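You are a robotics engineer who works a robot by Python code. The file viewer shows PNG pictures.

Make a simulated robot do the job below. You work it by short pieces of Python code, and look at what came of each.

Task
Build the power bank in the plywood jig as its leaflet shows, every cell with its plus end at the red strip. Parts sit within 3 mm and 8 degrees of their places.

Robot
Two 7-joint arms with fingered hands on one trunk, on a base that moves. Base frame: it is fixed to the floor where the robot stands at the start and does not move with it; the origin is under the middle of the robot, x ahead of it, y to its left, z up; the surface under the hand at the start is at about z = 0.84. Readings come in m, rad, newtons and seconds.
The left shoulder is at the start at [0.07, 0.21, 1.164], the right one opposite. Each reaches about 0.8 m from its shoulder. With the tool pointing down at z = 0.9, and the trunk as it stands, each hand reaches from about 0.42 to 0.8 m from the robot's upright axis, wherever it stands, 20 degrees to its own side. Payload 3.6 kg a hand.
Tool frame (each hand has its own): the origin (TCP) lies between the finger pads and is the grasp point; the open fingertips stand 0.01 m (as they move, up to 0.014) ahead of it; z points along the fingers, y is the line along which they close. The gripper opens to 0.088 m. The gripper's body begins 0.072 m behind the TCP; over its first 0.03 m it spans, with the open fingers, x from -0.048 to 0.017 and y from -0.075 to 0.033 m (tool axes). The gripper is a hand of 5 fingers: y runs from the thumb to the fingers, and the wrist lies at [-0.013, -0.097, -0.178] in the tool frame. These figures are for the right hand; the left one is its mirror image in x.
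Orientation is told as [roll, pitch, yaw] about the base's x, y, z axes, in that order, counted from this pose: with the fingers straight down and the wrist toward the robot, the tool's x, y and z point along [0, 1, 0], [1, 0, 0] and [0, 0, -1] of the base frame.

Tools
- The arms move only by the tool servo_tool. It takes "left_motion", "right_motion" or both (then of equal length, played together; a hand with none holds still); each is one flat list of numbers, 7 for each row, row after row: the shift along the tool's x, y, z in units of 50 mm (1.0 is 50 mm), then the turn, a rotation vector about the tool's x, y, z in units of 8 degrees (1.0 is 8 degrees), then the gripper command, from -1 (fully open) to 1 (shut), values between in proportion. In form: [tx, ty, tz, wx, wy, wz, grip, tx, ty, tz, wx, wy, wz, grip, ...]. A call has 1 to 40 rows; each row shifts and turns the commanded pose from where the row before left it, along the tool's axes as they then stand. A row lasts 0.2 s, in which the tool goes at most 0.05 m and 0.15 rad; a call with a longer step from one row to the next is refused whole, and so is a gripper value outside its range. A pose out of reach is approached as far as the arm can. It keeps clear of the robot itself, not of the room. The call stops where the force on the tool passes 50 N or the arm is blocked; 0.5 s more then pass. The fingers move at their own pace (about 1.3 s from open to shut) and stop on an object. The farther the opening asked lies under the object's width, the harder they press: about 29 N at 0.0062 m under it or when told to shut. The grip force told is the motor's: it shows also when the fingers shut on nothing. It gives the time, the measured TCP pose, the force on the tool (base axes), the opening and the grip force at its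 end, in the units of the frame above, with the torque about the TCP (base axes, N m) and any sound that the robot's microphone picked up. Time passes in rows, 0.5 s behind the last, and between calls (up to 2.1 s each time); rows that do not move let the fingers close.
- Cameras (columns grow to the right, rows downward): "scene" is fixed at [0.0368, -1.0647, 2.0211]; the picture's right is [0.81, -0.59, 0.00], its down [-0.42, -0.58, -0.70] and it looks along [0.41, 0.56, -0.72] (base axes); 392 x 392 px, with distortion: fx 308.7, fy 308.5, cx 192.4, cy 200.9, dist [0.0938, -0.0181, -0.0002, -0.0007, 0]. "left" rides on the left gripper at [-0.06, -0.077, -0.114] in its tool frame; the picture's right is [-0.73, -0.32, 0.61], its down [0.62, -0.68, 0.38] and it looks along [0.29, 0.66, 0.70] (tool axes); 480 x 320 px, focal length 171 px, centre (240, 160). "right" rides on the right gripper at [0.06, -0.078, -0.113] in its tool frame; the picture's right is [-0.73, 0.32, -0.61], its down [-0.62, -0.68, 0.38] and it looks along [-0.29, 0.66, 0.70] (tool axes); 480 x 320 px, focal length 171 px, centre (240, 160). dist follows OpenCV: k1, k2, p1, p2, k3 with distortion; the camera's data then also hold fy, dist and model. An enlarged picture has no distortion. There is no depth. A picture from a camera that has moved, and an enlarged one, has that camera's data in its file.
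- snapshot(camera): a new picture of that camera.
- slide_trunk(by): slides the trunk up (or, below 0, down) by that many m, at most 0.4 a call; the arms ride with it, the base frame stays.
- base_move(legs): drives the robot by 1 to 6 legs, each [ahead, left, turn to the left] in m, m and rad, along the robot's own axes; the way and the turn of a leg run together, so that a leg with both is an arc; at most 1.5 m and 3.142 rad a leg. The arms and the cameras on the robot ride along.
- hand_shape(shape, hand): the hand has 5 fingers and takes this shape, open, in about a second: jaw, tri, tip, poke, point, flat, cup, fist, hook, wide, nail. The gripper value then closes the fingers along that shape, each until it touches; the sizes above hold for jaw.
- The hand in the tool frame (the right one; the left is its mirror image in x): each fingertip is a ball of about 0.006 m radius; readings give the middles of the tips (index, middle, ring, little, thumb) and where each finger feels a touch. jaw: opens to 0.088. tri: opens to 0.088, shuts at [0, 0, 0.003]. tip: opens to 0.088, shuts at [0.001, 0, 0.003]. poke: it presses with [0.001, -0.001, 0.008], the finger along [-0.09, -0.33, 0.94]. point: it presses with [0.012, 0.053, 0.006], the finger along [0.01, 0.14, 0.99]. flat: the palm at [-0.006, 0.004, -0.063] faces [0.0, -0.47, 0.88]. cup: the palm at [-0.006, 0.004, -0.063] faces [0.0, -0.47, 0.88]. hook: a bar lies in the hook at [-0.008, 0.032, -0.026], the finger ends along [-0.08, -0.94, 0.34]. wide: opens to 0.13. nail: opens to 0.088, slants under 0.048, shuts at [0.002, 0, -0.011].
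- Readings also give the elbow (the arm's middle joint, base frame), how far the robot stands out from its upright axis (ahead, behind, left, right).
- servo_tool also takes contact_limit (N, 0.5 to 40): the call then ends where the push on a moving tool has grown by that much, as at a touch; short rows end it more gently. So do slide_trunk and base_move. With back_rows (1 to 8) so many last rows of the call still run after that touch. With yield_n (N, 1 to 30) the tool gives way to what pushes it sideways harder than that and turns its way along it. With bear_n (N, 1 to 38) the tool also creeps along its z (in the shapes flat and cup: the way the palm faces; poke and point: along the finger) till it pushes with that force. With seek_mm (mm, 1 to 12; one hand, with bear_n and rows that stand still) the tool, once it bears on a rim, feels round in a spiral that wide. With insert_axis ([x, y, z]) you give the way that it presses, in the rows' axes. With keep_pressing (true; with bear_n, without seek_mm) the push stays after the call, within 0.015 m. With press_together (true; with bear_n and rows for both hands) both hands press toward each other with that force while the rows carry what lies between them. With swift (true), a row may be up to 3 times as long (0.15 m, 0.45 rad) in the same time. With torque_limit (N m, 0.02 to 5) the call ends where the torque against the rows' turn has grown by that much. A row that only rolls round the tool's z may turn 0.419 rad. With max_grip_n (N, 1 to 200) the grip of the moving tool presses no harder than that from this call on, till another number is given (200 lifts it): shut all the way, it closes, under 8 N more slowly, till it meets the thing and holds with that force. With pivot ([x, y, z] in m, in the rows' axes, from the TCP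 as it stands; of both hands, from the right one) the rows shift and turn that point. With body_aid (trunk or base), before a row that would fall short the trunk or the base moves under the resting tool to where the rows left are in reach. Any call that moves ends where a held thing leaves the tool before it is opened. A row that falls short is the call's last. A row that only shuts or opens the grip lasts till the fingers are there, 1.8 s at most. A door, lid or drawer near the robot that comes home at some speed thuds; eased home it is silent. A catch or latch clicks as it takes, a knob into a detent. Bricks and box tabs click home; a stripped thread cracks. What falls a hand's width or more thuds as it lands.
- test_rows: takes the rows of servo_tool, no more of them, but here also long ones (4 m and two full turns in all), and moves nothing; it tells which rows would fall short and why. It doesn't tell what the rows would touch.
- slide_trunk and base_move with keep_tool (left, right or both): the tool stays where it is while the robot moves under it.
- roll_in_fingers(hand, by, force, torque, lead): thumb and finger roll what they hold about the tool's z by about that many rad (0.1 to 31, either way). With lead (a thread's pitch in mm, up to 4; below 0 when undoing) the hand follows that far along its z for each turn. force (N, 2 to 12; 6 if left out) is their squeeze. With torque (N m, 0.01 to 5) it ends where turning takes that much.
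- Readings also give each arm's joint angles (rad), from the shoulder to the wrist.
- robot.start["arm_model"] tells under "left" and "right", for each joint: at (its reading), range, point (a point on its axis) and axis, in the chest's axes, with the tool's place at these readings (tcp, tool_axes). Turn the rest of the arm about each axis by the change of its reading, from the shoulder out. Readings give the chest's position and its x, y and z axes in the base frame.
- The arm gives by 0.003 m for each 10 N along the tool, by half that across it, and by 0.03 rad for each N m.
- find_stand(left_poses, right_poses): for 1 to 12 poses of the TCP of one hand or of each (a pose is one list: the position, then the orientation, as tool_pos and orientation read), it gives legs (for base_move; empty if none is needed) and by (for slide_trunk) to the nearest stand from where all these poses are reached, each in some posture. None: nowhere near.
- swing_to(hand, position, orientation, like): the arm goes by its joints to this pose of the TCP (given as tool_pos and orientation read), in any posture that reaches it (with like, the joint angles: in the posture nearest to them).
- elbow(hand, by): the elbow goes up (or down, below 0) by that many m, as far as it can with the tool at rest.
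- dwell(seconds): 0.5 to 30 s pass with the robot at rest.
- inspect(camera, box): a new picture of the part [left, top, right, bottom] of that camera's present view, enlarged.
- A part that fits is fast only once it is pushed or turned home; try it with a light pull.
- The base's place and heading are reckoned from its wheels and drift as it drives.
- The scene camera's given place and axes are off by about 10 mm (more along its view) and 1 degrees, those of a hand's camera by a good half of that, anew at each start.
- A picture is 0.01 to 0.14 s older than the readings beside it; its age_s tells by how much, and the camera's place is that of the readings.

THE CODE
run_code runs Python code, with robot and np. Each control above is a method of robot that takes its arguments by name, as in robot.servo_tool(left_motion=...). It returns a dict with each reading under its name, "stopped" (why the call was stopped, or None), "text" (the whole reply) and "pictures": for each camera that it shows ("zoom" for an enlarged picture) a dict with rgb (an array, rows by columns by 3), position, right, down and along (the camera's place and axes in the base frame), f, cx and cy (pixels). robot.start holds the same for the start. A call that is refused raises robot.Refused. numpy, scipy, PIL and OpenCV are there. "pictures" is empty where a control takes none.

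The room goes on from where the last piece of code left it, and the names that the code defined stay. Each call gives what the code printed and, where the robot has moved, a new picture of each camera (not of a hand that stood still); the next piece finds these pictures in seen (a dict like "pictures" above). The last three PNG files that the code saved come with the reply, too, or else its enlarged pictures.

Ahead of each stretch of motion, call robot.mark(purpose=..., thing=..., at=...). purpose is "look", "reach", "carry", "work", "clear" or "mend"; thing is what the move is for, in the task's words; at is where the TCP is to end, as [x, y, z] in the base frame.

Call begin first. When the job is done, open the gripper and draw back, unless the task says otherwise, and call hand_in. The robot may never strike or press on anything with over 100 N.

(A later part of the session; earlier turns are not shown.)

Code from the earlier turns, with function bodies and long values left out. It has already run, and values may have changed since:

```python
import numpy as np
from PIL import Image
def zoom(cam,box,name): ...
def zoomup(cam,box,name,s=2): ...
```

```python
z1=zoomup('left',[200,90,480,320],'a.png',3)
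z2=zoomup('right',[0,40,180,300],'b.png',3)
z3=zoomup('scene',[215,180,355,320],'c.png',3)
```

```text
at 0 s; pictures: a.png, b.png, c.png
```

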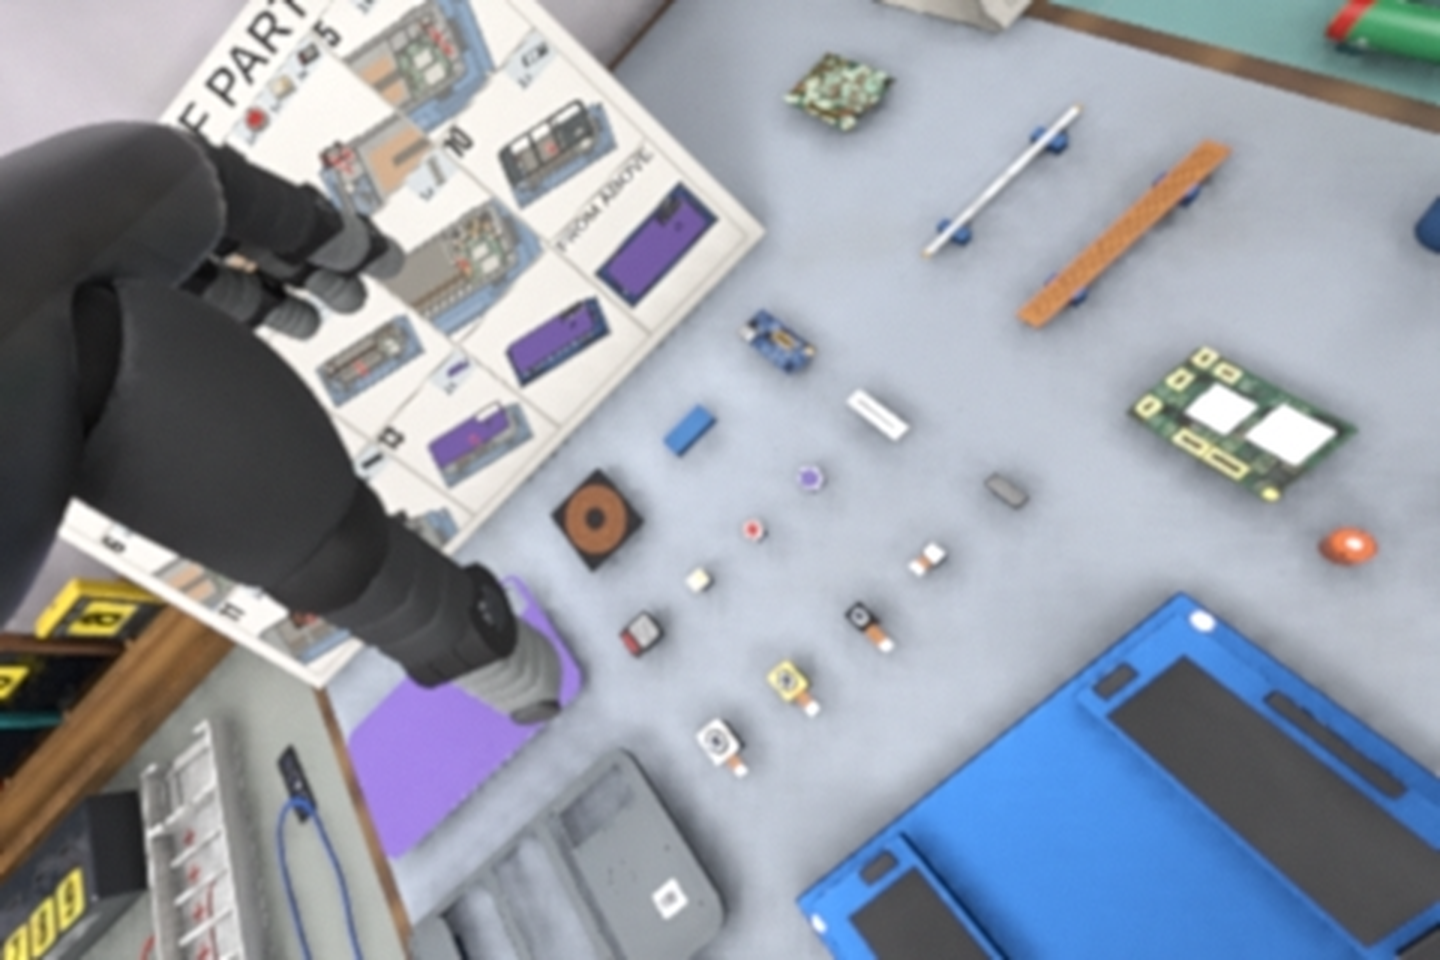

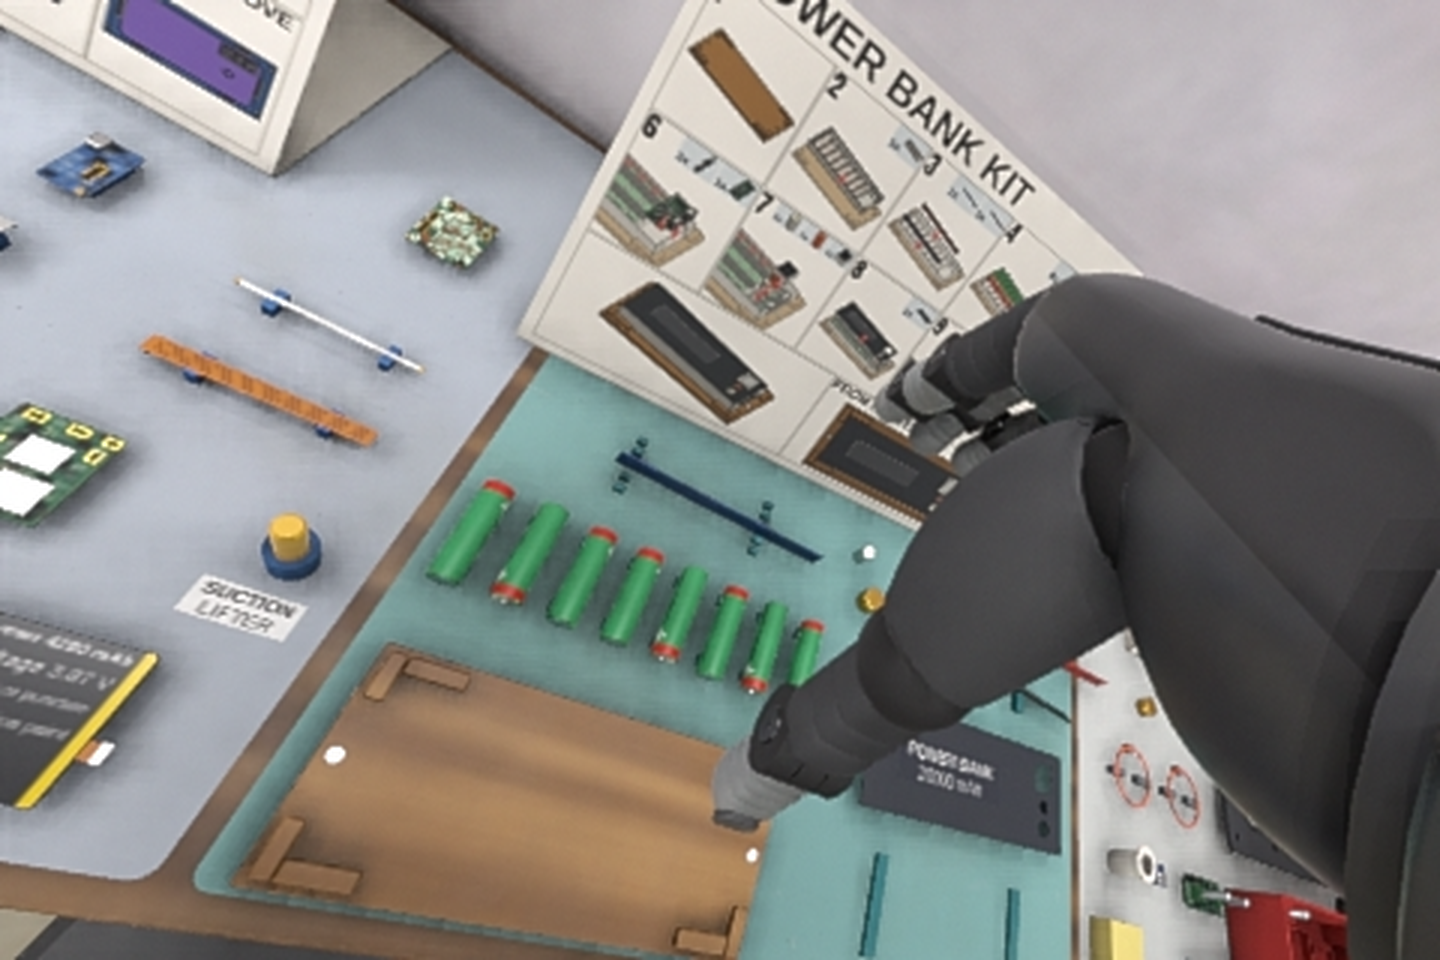

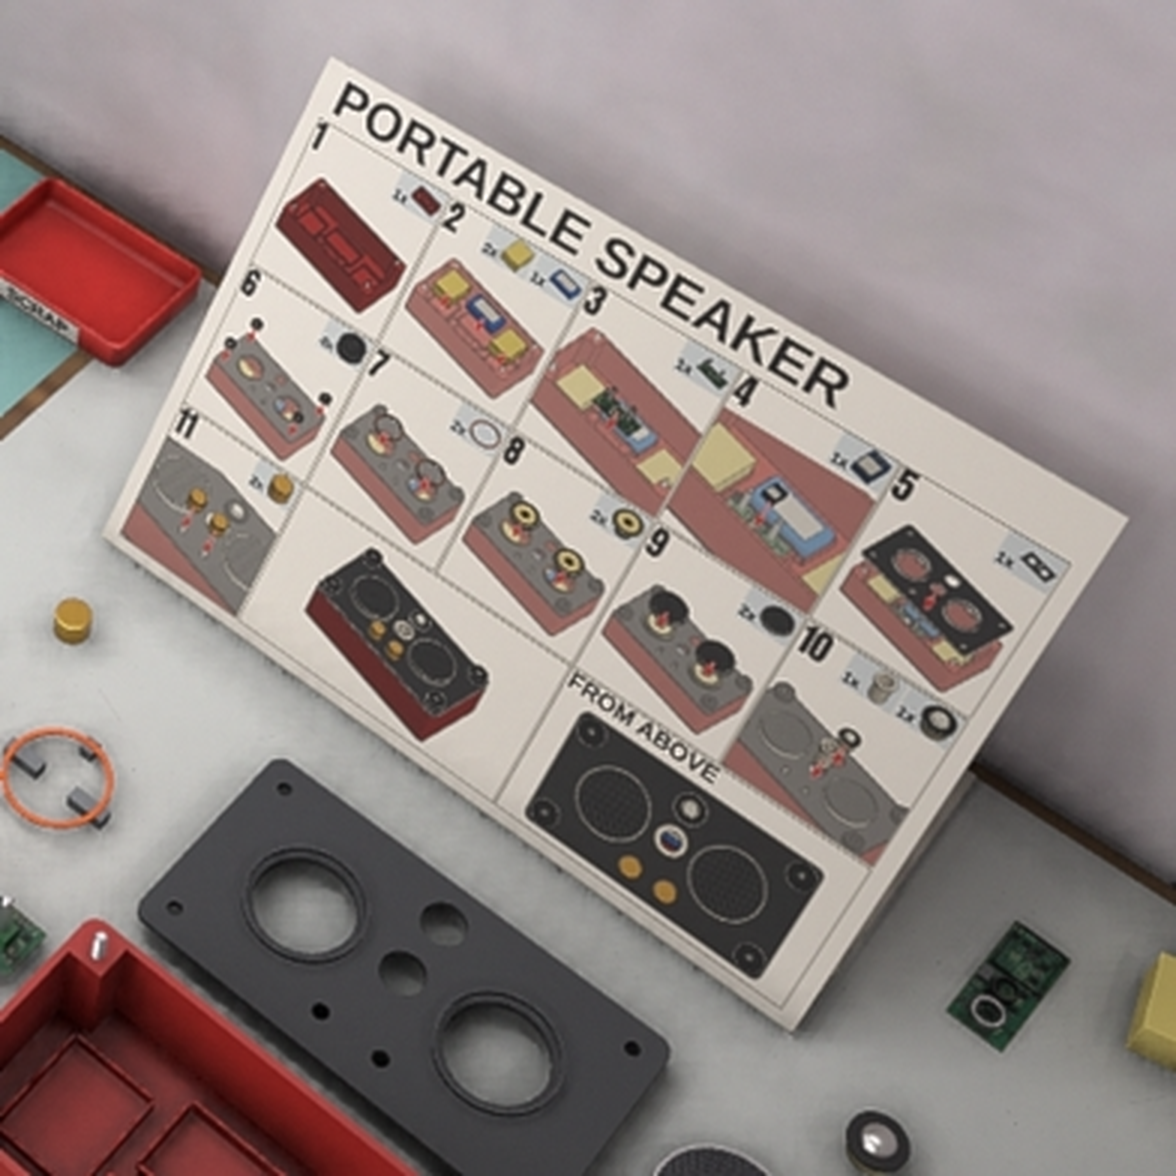

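```python
z1=zoomup('scene',[10,105,75,170],'a.png',3)
z2=zoomup('left',[130,220,280,320],'b.png',3)
z3=zoomup('scene',[315,280,355,320],'c.png',3)
```

```text
at 0 s; pictures: a.png, b.png, c.png
```

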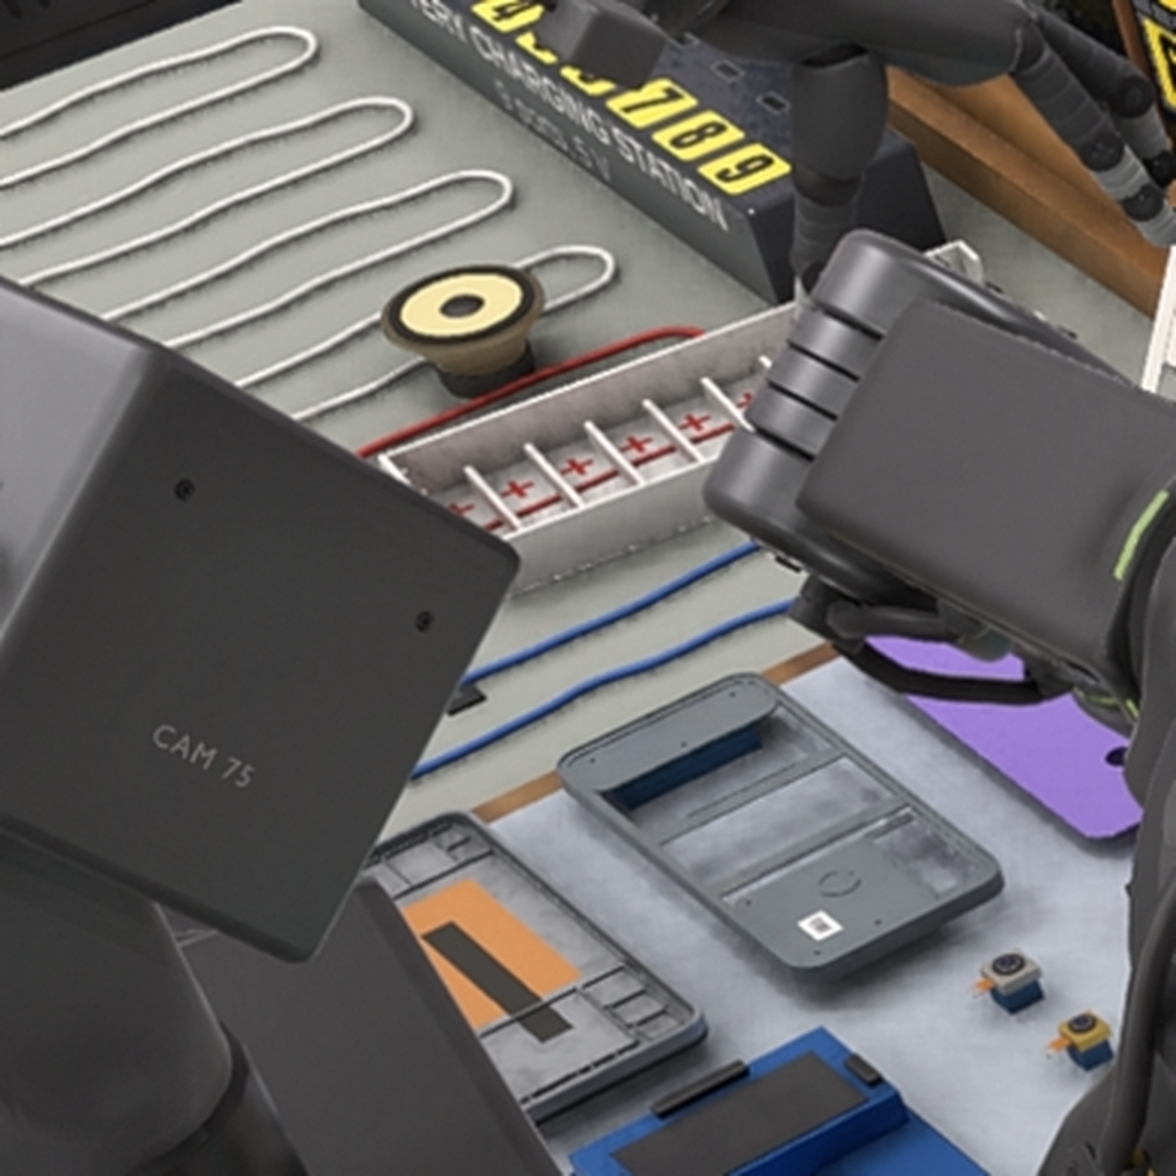

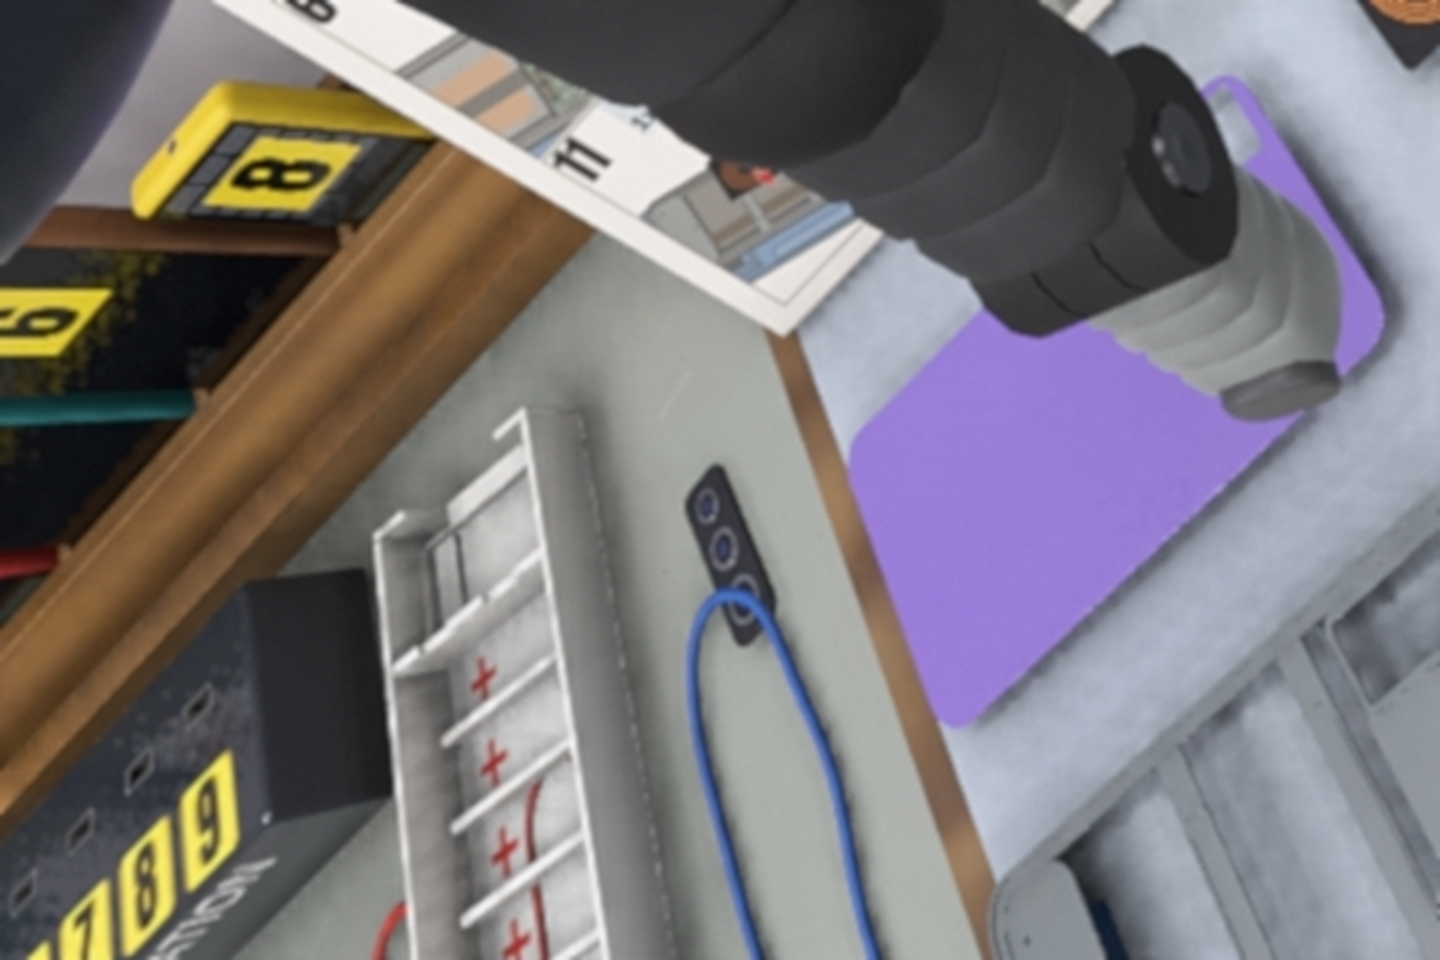

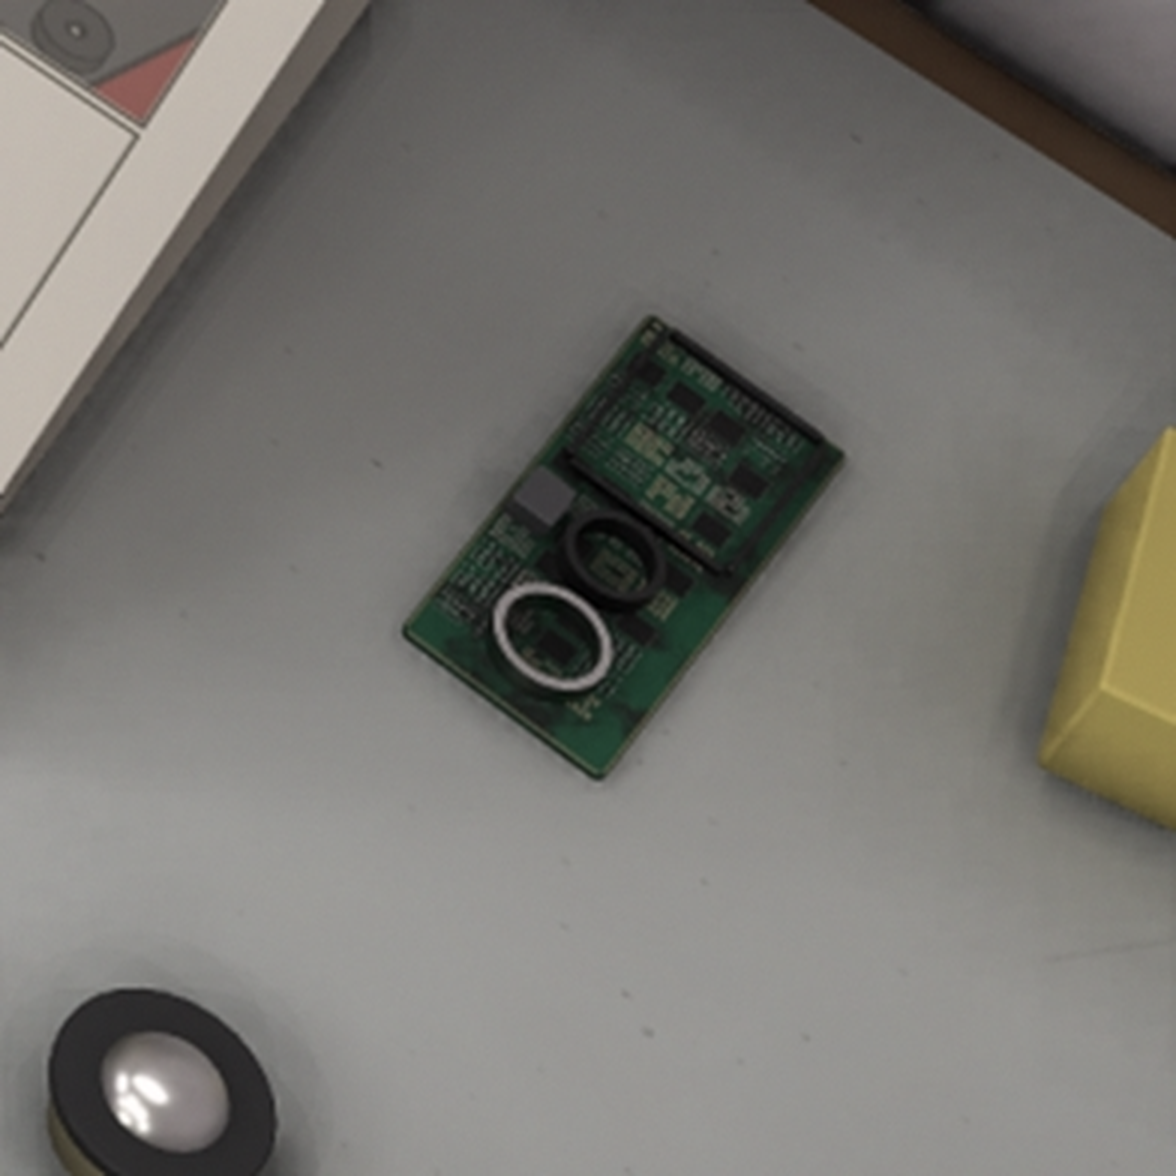

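```python
import cv2
from PIL import ImageDraw
from scipy.spatial.transform import Rotation as Rot
np.set_printoptions(precision=4,suppress=True,linewidth=160)
def camR(p):
    R=np.stack([p['right'],p['down'],p['along']],1).astype(float)
    U,_,Vt=np.linalg.svd(R); return U@Vt
def proj(p,P):
    P=np.asarray(P,float); q=(P-p['position'])@camR(p)
    x=q[...,0]/q[...,2]; y=q[...,1]/q[...,2]
    if 'dist' in p:
        k1,k2,p1,p2,k3=p['dist']; r2=x*x+y*y; g=1+k1*r2+k2*r2*r2+k3*r2**3
        x,y=x*g+2*p1*x*y+p2*(r2+2*x*x), y*g+p1*(r2+2*y*y)+2*p2*x*y
    u=p['cx']+p['f']*x; v=p['cy']+p.get('fy',p['f'])*y
    bad=q[...,2]<=0.005
    return np.stack([np.where(bad,-1e4,u),np.where(bad,-1e4,v)],-1)
def ray(p,u,v):
    x=(u-p['cx'])/p['f']; y=(v-p['cy'])/p.get('fy',p['f'])
    if 'dist' in p:
        x,y=cv2.undistortPoints(np.array([[[x,y]]],float),np.eye(3),np.array(p['dist']))[0,0]
    d=camR(p)@np.array([x,y,1.]); return d/np.linalg.norm(d)
def hit(p,u,v,z):
    d=ray(p,u,v); return p['position']+d*(z-p['position'][2])/d[2]
def insp(cam,box):
    return robot.inspect(camera=cam,box=[float(b) for b in box])['pictures']['zoom']
def ortho(ps,x0,x1,y0,y1,z,res,grid=None,name=None):
    # picture: up = +x, left = +y
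    if isinstance(ps,dict): ps=[ps]
    H=int(round((x1-x0)/res)); W=int(round((y1-y0)/res))
    X=x1-(np.arange(H)+.5)*res; Y=y1-(np.arange(W)+.5)*res
    P=np.stack([np.repeat(X[:,None],W,1),np.repeat(Y[None],H,0),np.full((H,W),z)],-1)
    out=np.zeros((H,W,3),np.uint8)
    for p in ps:
        uv=proj(p,P).astype(np.float32); h,w=p['rgb'].shape[:2]
        m=(uv[...,0]>1)&(uv[...,0]<w-1)&(uv[...,1]>1)&(uv[...,1]<h-1)
        im=cv2.remap(np.ascontiguousarray(p['rgb']),uv[...,0]-.5,uv[...,1]-.5,cv2.INTER_CUBIC)
        out[m]=im[m]
    im=Image.fromarray(out)
    if grid:
        d=ImageDraw.Draw(im,'RGBA')
        for x in np.arange(np.ceil(x0/grid-1e-6)*grid,x1,grid):
            r=(x1-x)/res; d.line([(0,r),(W,r)],fill=(255,255,0,70)); d.text((2,r-11),'%.3f'%x,fill=(255,255,0,255))
        for y in np.arange(np.ceil(y0/grid-1e-6)*grid,y1,grid):
            c=(y1-y)/res; d.line([(c,0),(c,H)],fill=(255,255,0,70)); d.text((c+2,2),'%.3f'%y,fill=(255,255,0,255))
    if name: im.save(name)
    return im
def tiles(cam,box,size):
    l,t,r,b=box; ps=[]
    sw,sh=(size,size) if cam=='scene' else (size*1.5,size)
    Wm,Hm=(392,392) if cam=='scene' else (480,320)
    nx=max(1,int(np.ceil((r-l-4)/(sw-4)))); ny=max(1,int(np.ceil((b-t-4)/(sh-4))))
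    for j in range(ny):
        for i in range(nx):
            x=l+(r-l-sw)*(i/(nx-1) if nx>1 else .5); y=t+(b-t-sh)*(j/(ny-1) if ny>1 else .5)
            x=min(max(x,0),Wm-sw); y=min(max(y,0),Hm-sh)
            ps.append(insp(cam,[x,y,x+sw,y+sh]))
    return ps
S0=tiles('scene',[0,50,392,392],66)
print(len(S0))
ortho(S0,0.2,1.0,-0.2,1.8,0.84,0.0012,0.1,'a.png')
ortho(S0,0.2,1.0,-1.3,0.3,0.84,0.001,0.1,'b.png');
```

```text
42
at 0 s; pictures: a.png, b.png
```

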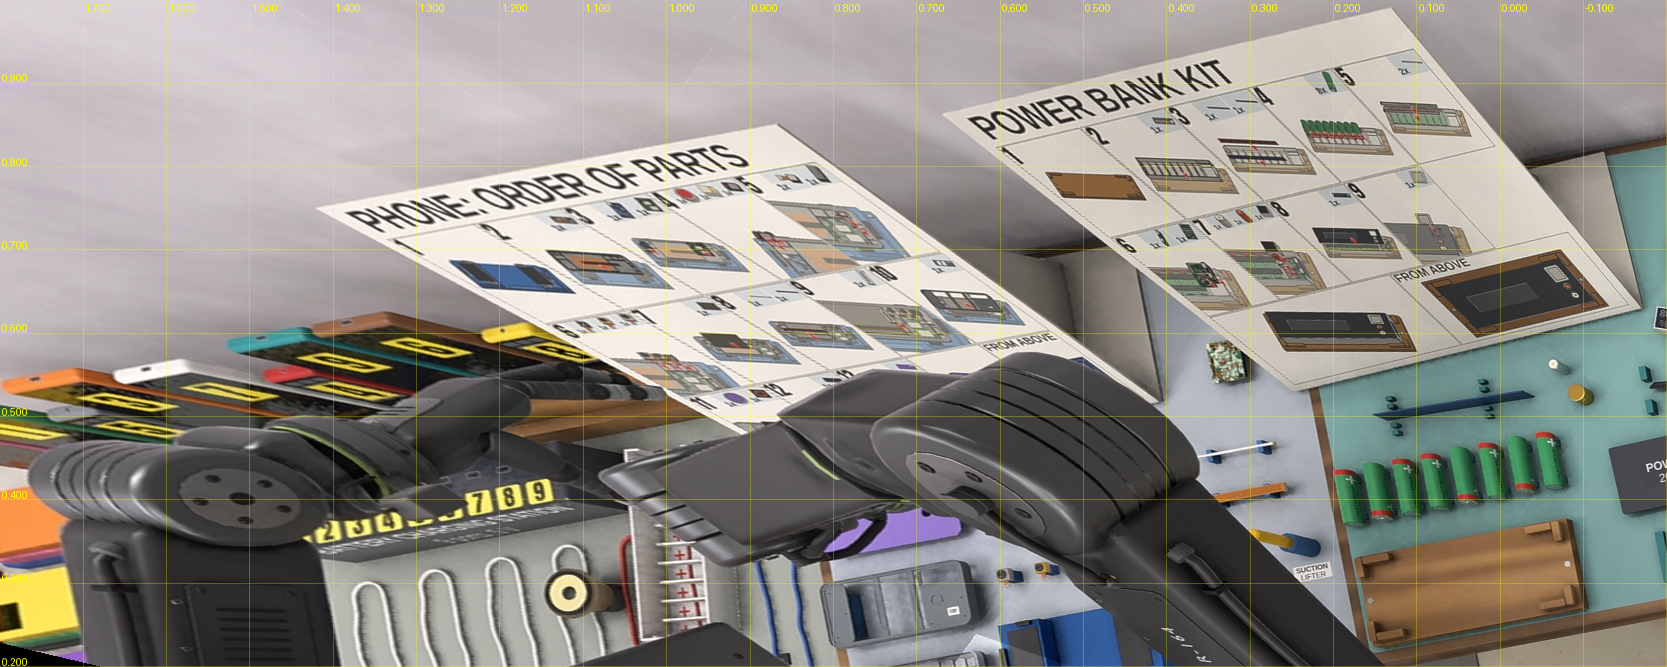

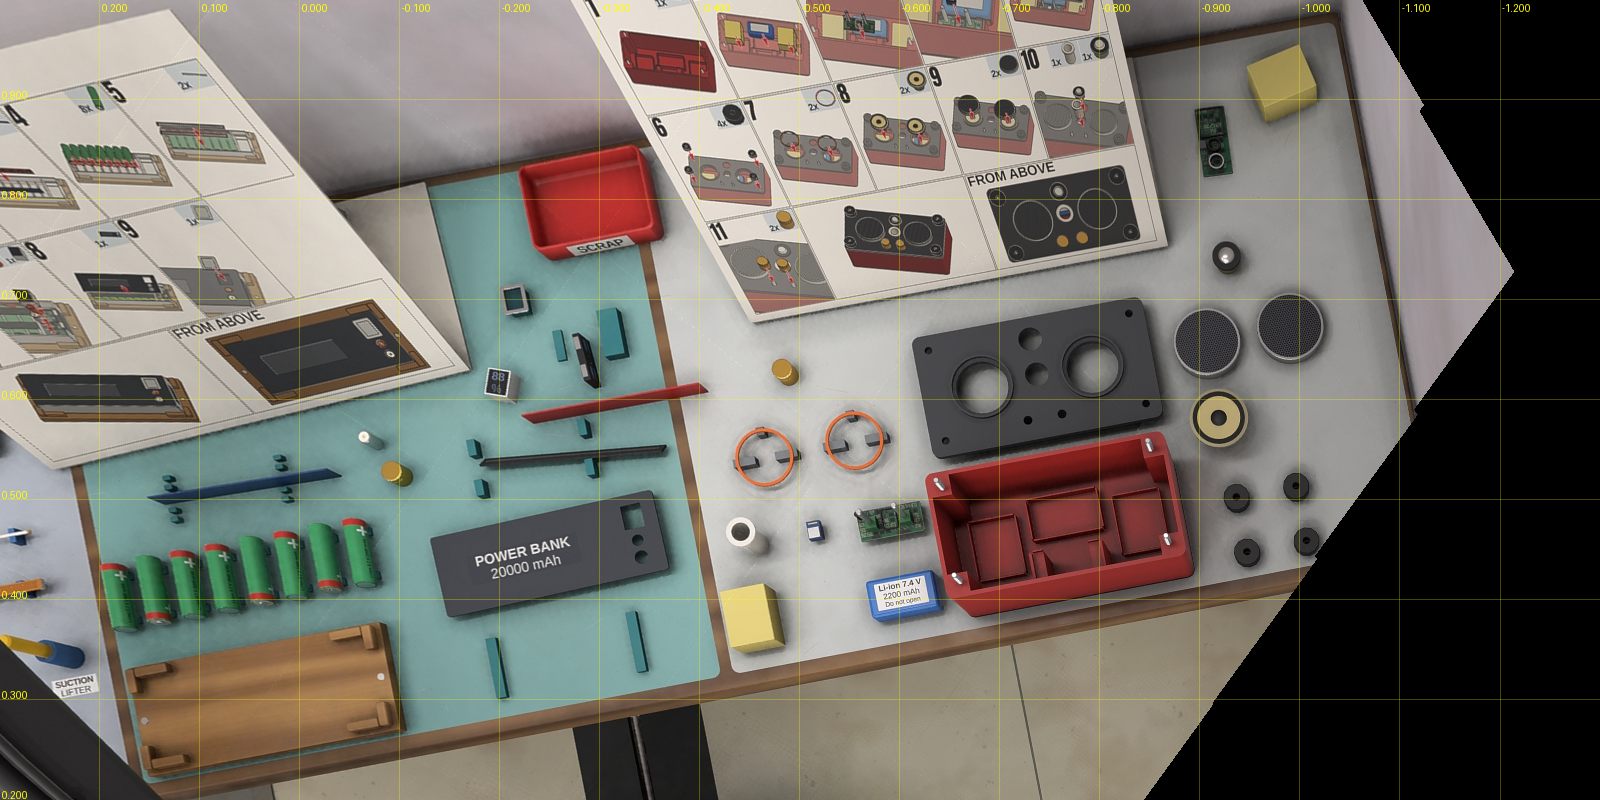

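```python
z1=zoomup('scene',[0,55,66,121],'a.png',3)
L0=tiles('left',[0,0,480,320],80); R0=tiles('right',[0,0,480,320],80)
ortho(L0,0.0,0.8,0.1,1.3,0.84,0.0008,0.1,'b.png')
ortho(R0,0.1,0.8,-0.5,0.7,0.84,0.0008,0.1,'c.png');
```

```text
at 0 s; pictures: a.png, b.png, c.png
```

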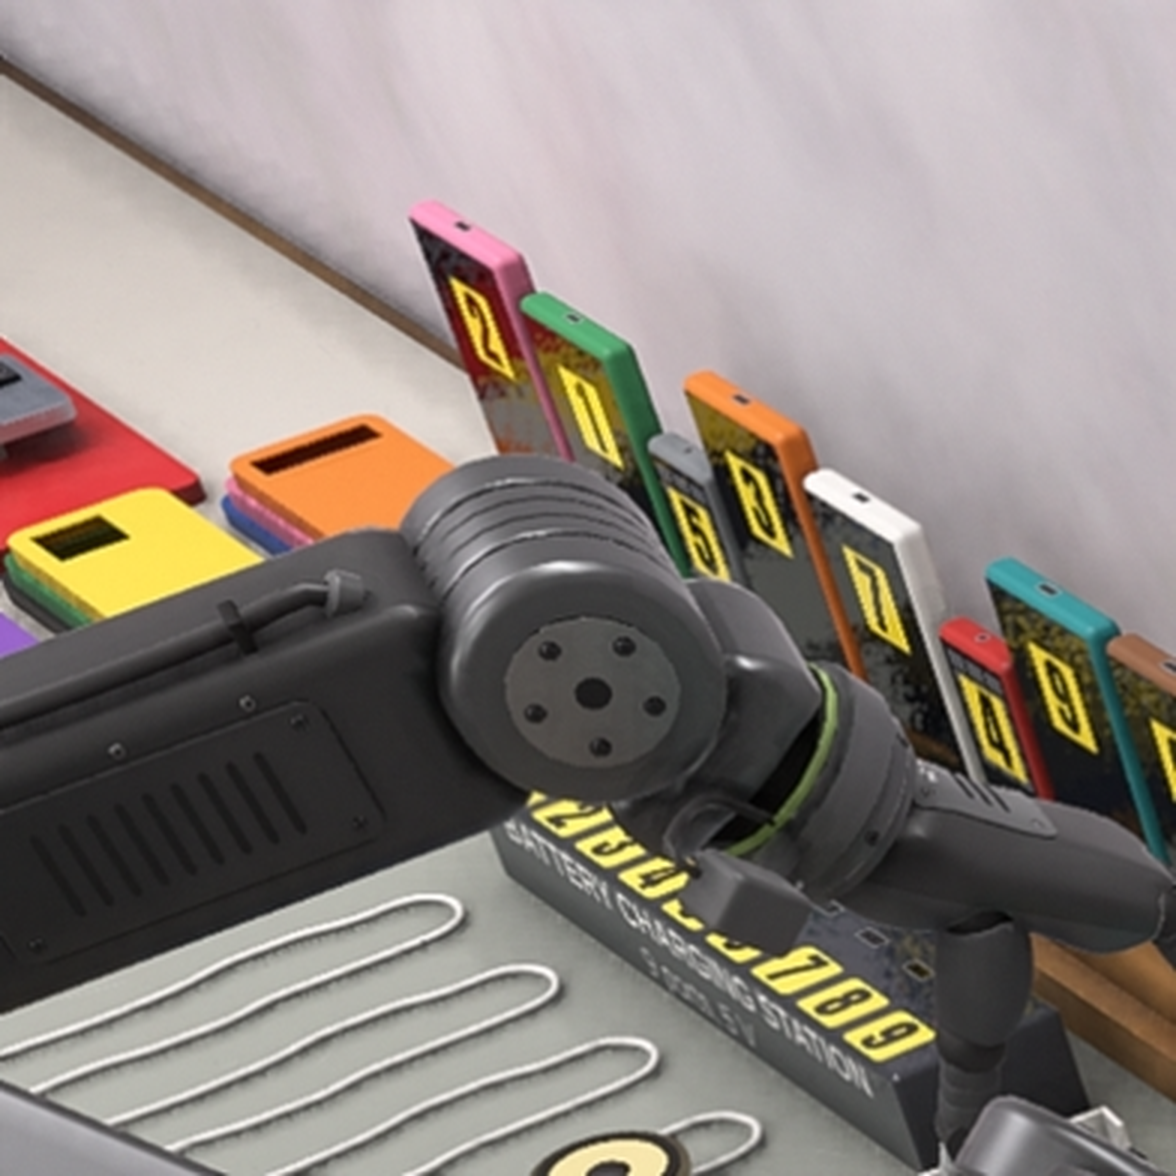

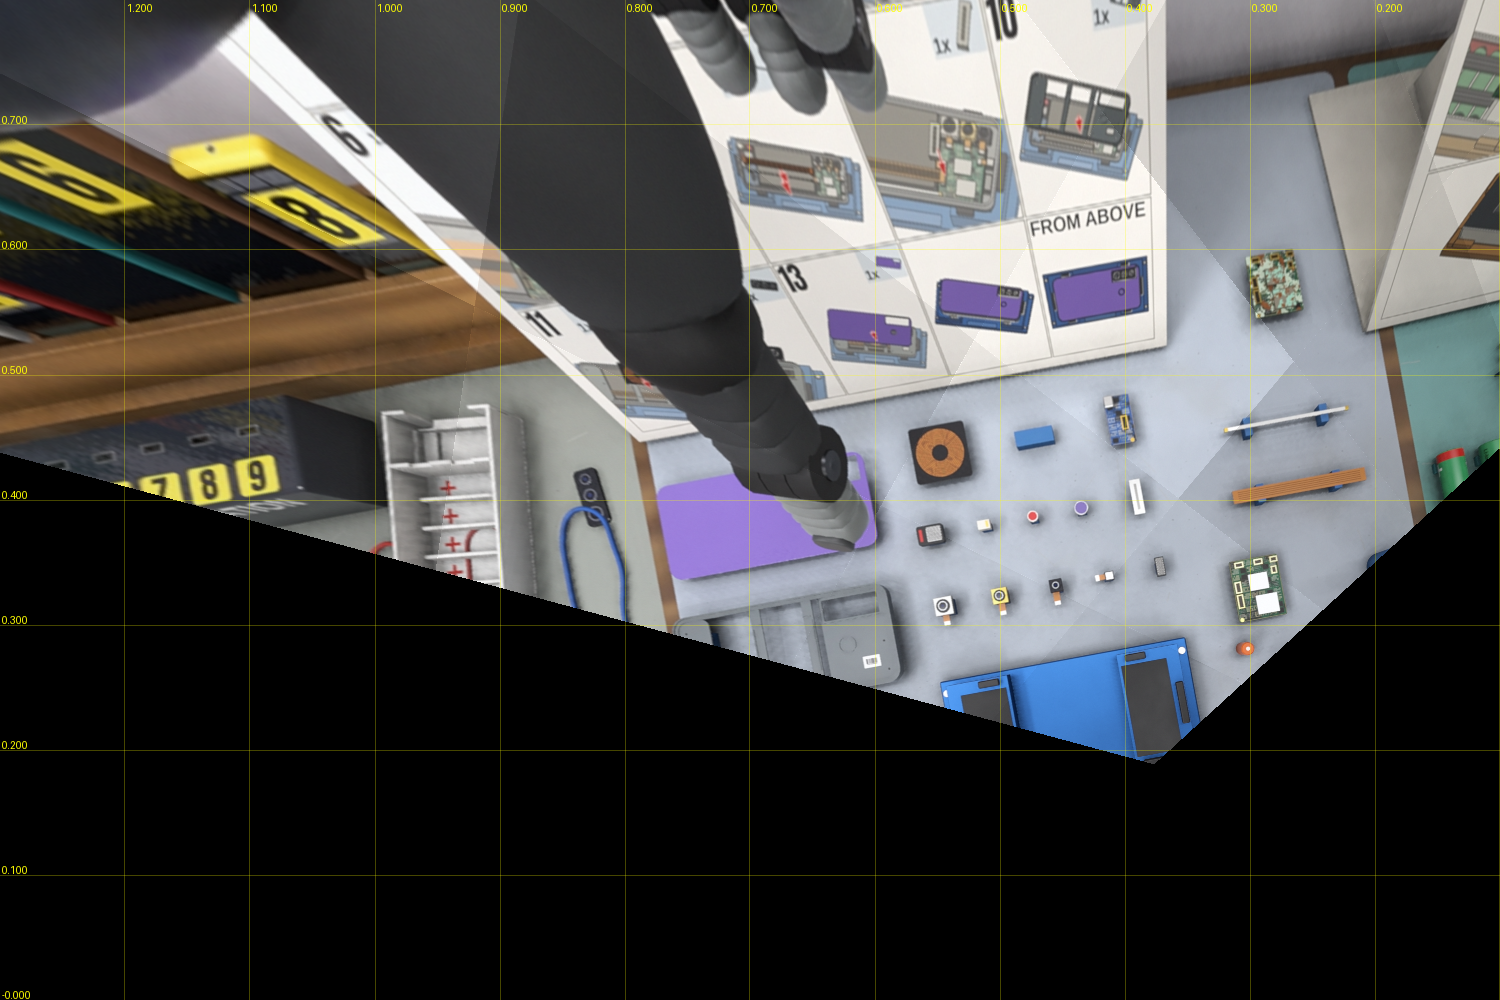

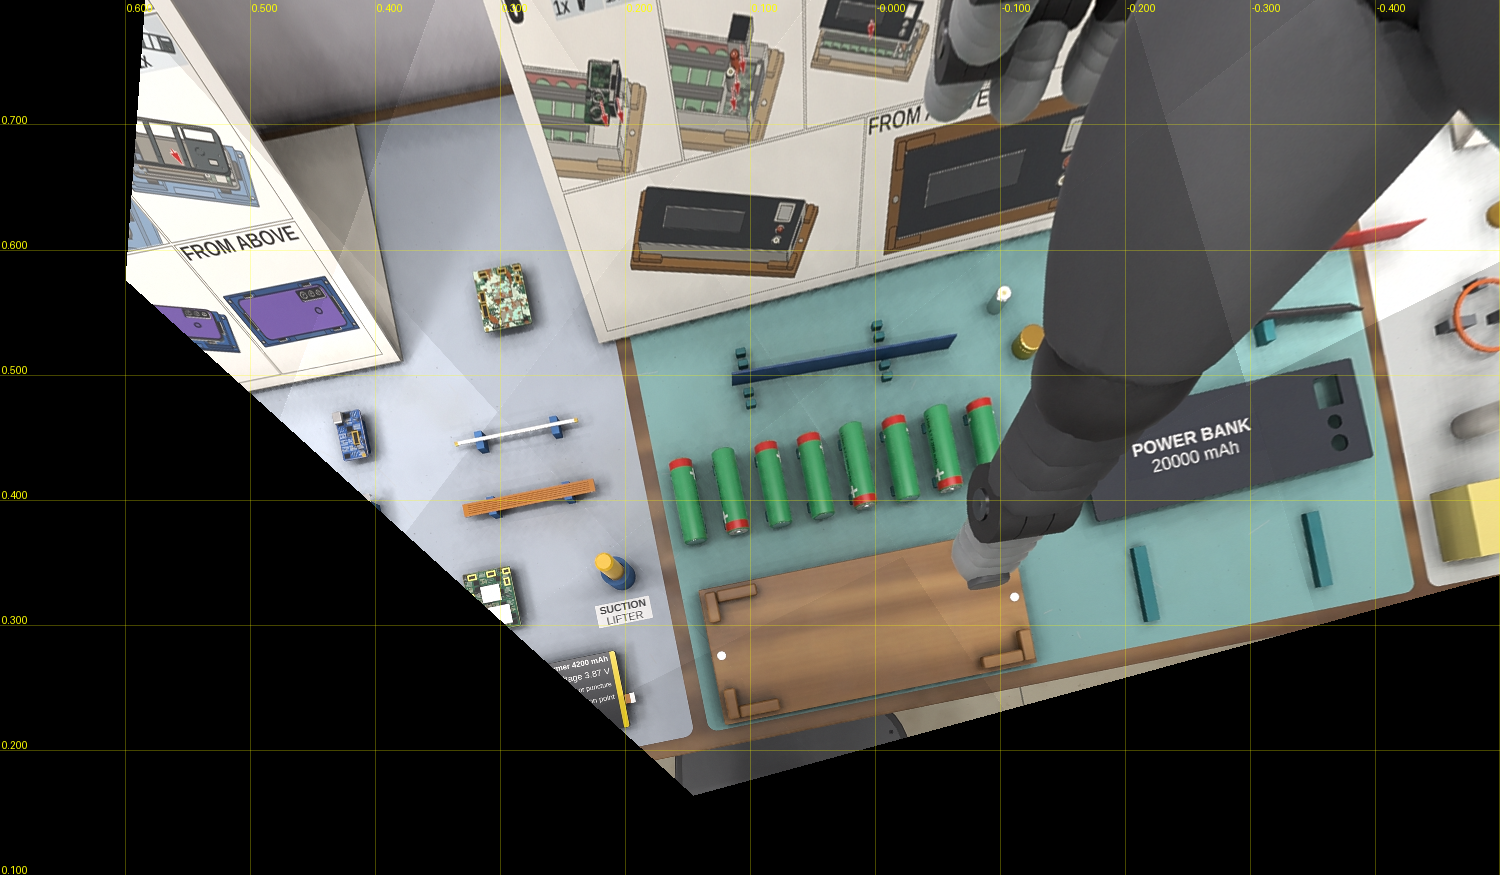

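```python
z1=zoomup('right',[160,72,240,125],'a.png',3)
z2=zoomup('right',[195,62,275,115],'b.png',3)
z3=zoomup('right',[145,105,225,158],'c.png',3)
import json
print(json.dumps(robot.start['arm_model'],default=lambda o:o.tolist()))
```

```text
{"left": {"at": [0.94562, 2.04814, -0.73182, 1.99613, 1.87885, -1.05767, 0.10245], "range": [[-1.15192, 2.96706], [-0.40143, 2.56563], [-2.56563, 2.56563], [0.03491, 2.51327], [-2.86234, 2.86234], [-1.41372, 1.41372], [-3.00197, 3.00197]], "point": [[0.0786, 0.1556, -0.004], [0.0785, 0.2236, -0.0048], [0.0444, 0.3056, 0.0193], [-0.0084, 0.506, 0.0826], [0.085, 0.5254, 0.1033], [0.281, 0.5085, 0.1262], [0.3134, 0.5076, 0.0818]], "axis": [[0.0001, -0.9999, 0.0114], [0.5911, 0.0093, 0.8065], [0.3706, -0.8913, -0.2614], [0.1379, 0.3311, -0.9335], [-0.9896, 0.0855, -0.1159], [-0.0813, -0.9959, -0.0405], [-0.5894, 0.0153, 0.8077]], "slides": [false, false, false, false, false, false, false], "tcp": [0.3751, 0.4924, -0.0528], "tool_axes": [[-0.0013, 0.9998, -0.0199], [0.9999, 0.001, -0.0155], [-0.0155, -0.0199, -0.9997]]}, "right": {"at": [2.47086, 0.16685, -1.68337, 2.02476, -1.36642, 1.40778, -1.32244], "range": [[-1.15192, 2.96706], [-0.40143, 2.56563], [-2.56563, 2.56563], [0.03491, 2.51327], [-2.86234, 2.86234], [-1.41372, 1.41372], [-3.00197, 3.00197]], "point": [[0.0786, -0.1291, -0.0007], [0.0786, -0.197, 0.0001], [0.1355, -0.2115, 0.0709], [0.2739, -0.2167, 0.2376], [0.2833, -0.1197, 0.2308], [0.2635, 0.0684, 0.1722], [0.2961, 0.0675, 0.1279]], "axis": [[0.0001, -0.9999, 0.0114], [0.7787, -0.0071, -0.6273], [0.6187, -0.1572, 0.7698], [-0.7621, 0.118, 0.6366], [-0.0997, 0.9501, -0.2955], [-0.7811, -0.2588, -0.5683], [0.5921, -0.0176, -0.8057]], "slides": [false, false, false, false, false, false, false], "tcp": [0.3582, 0.0771,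 -0.007], "tool_axes": [[-0.0004, 0.9998, -0.0222], [0.9999, 0.0001, -0.0121], [-0.0121, -0.0222, -0.9997]]}}
at 0 s; pictures: a.png, b.png, c.png
```

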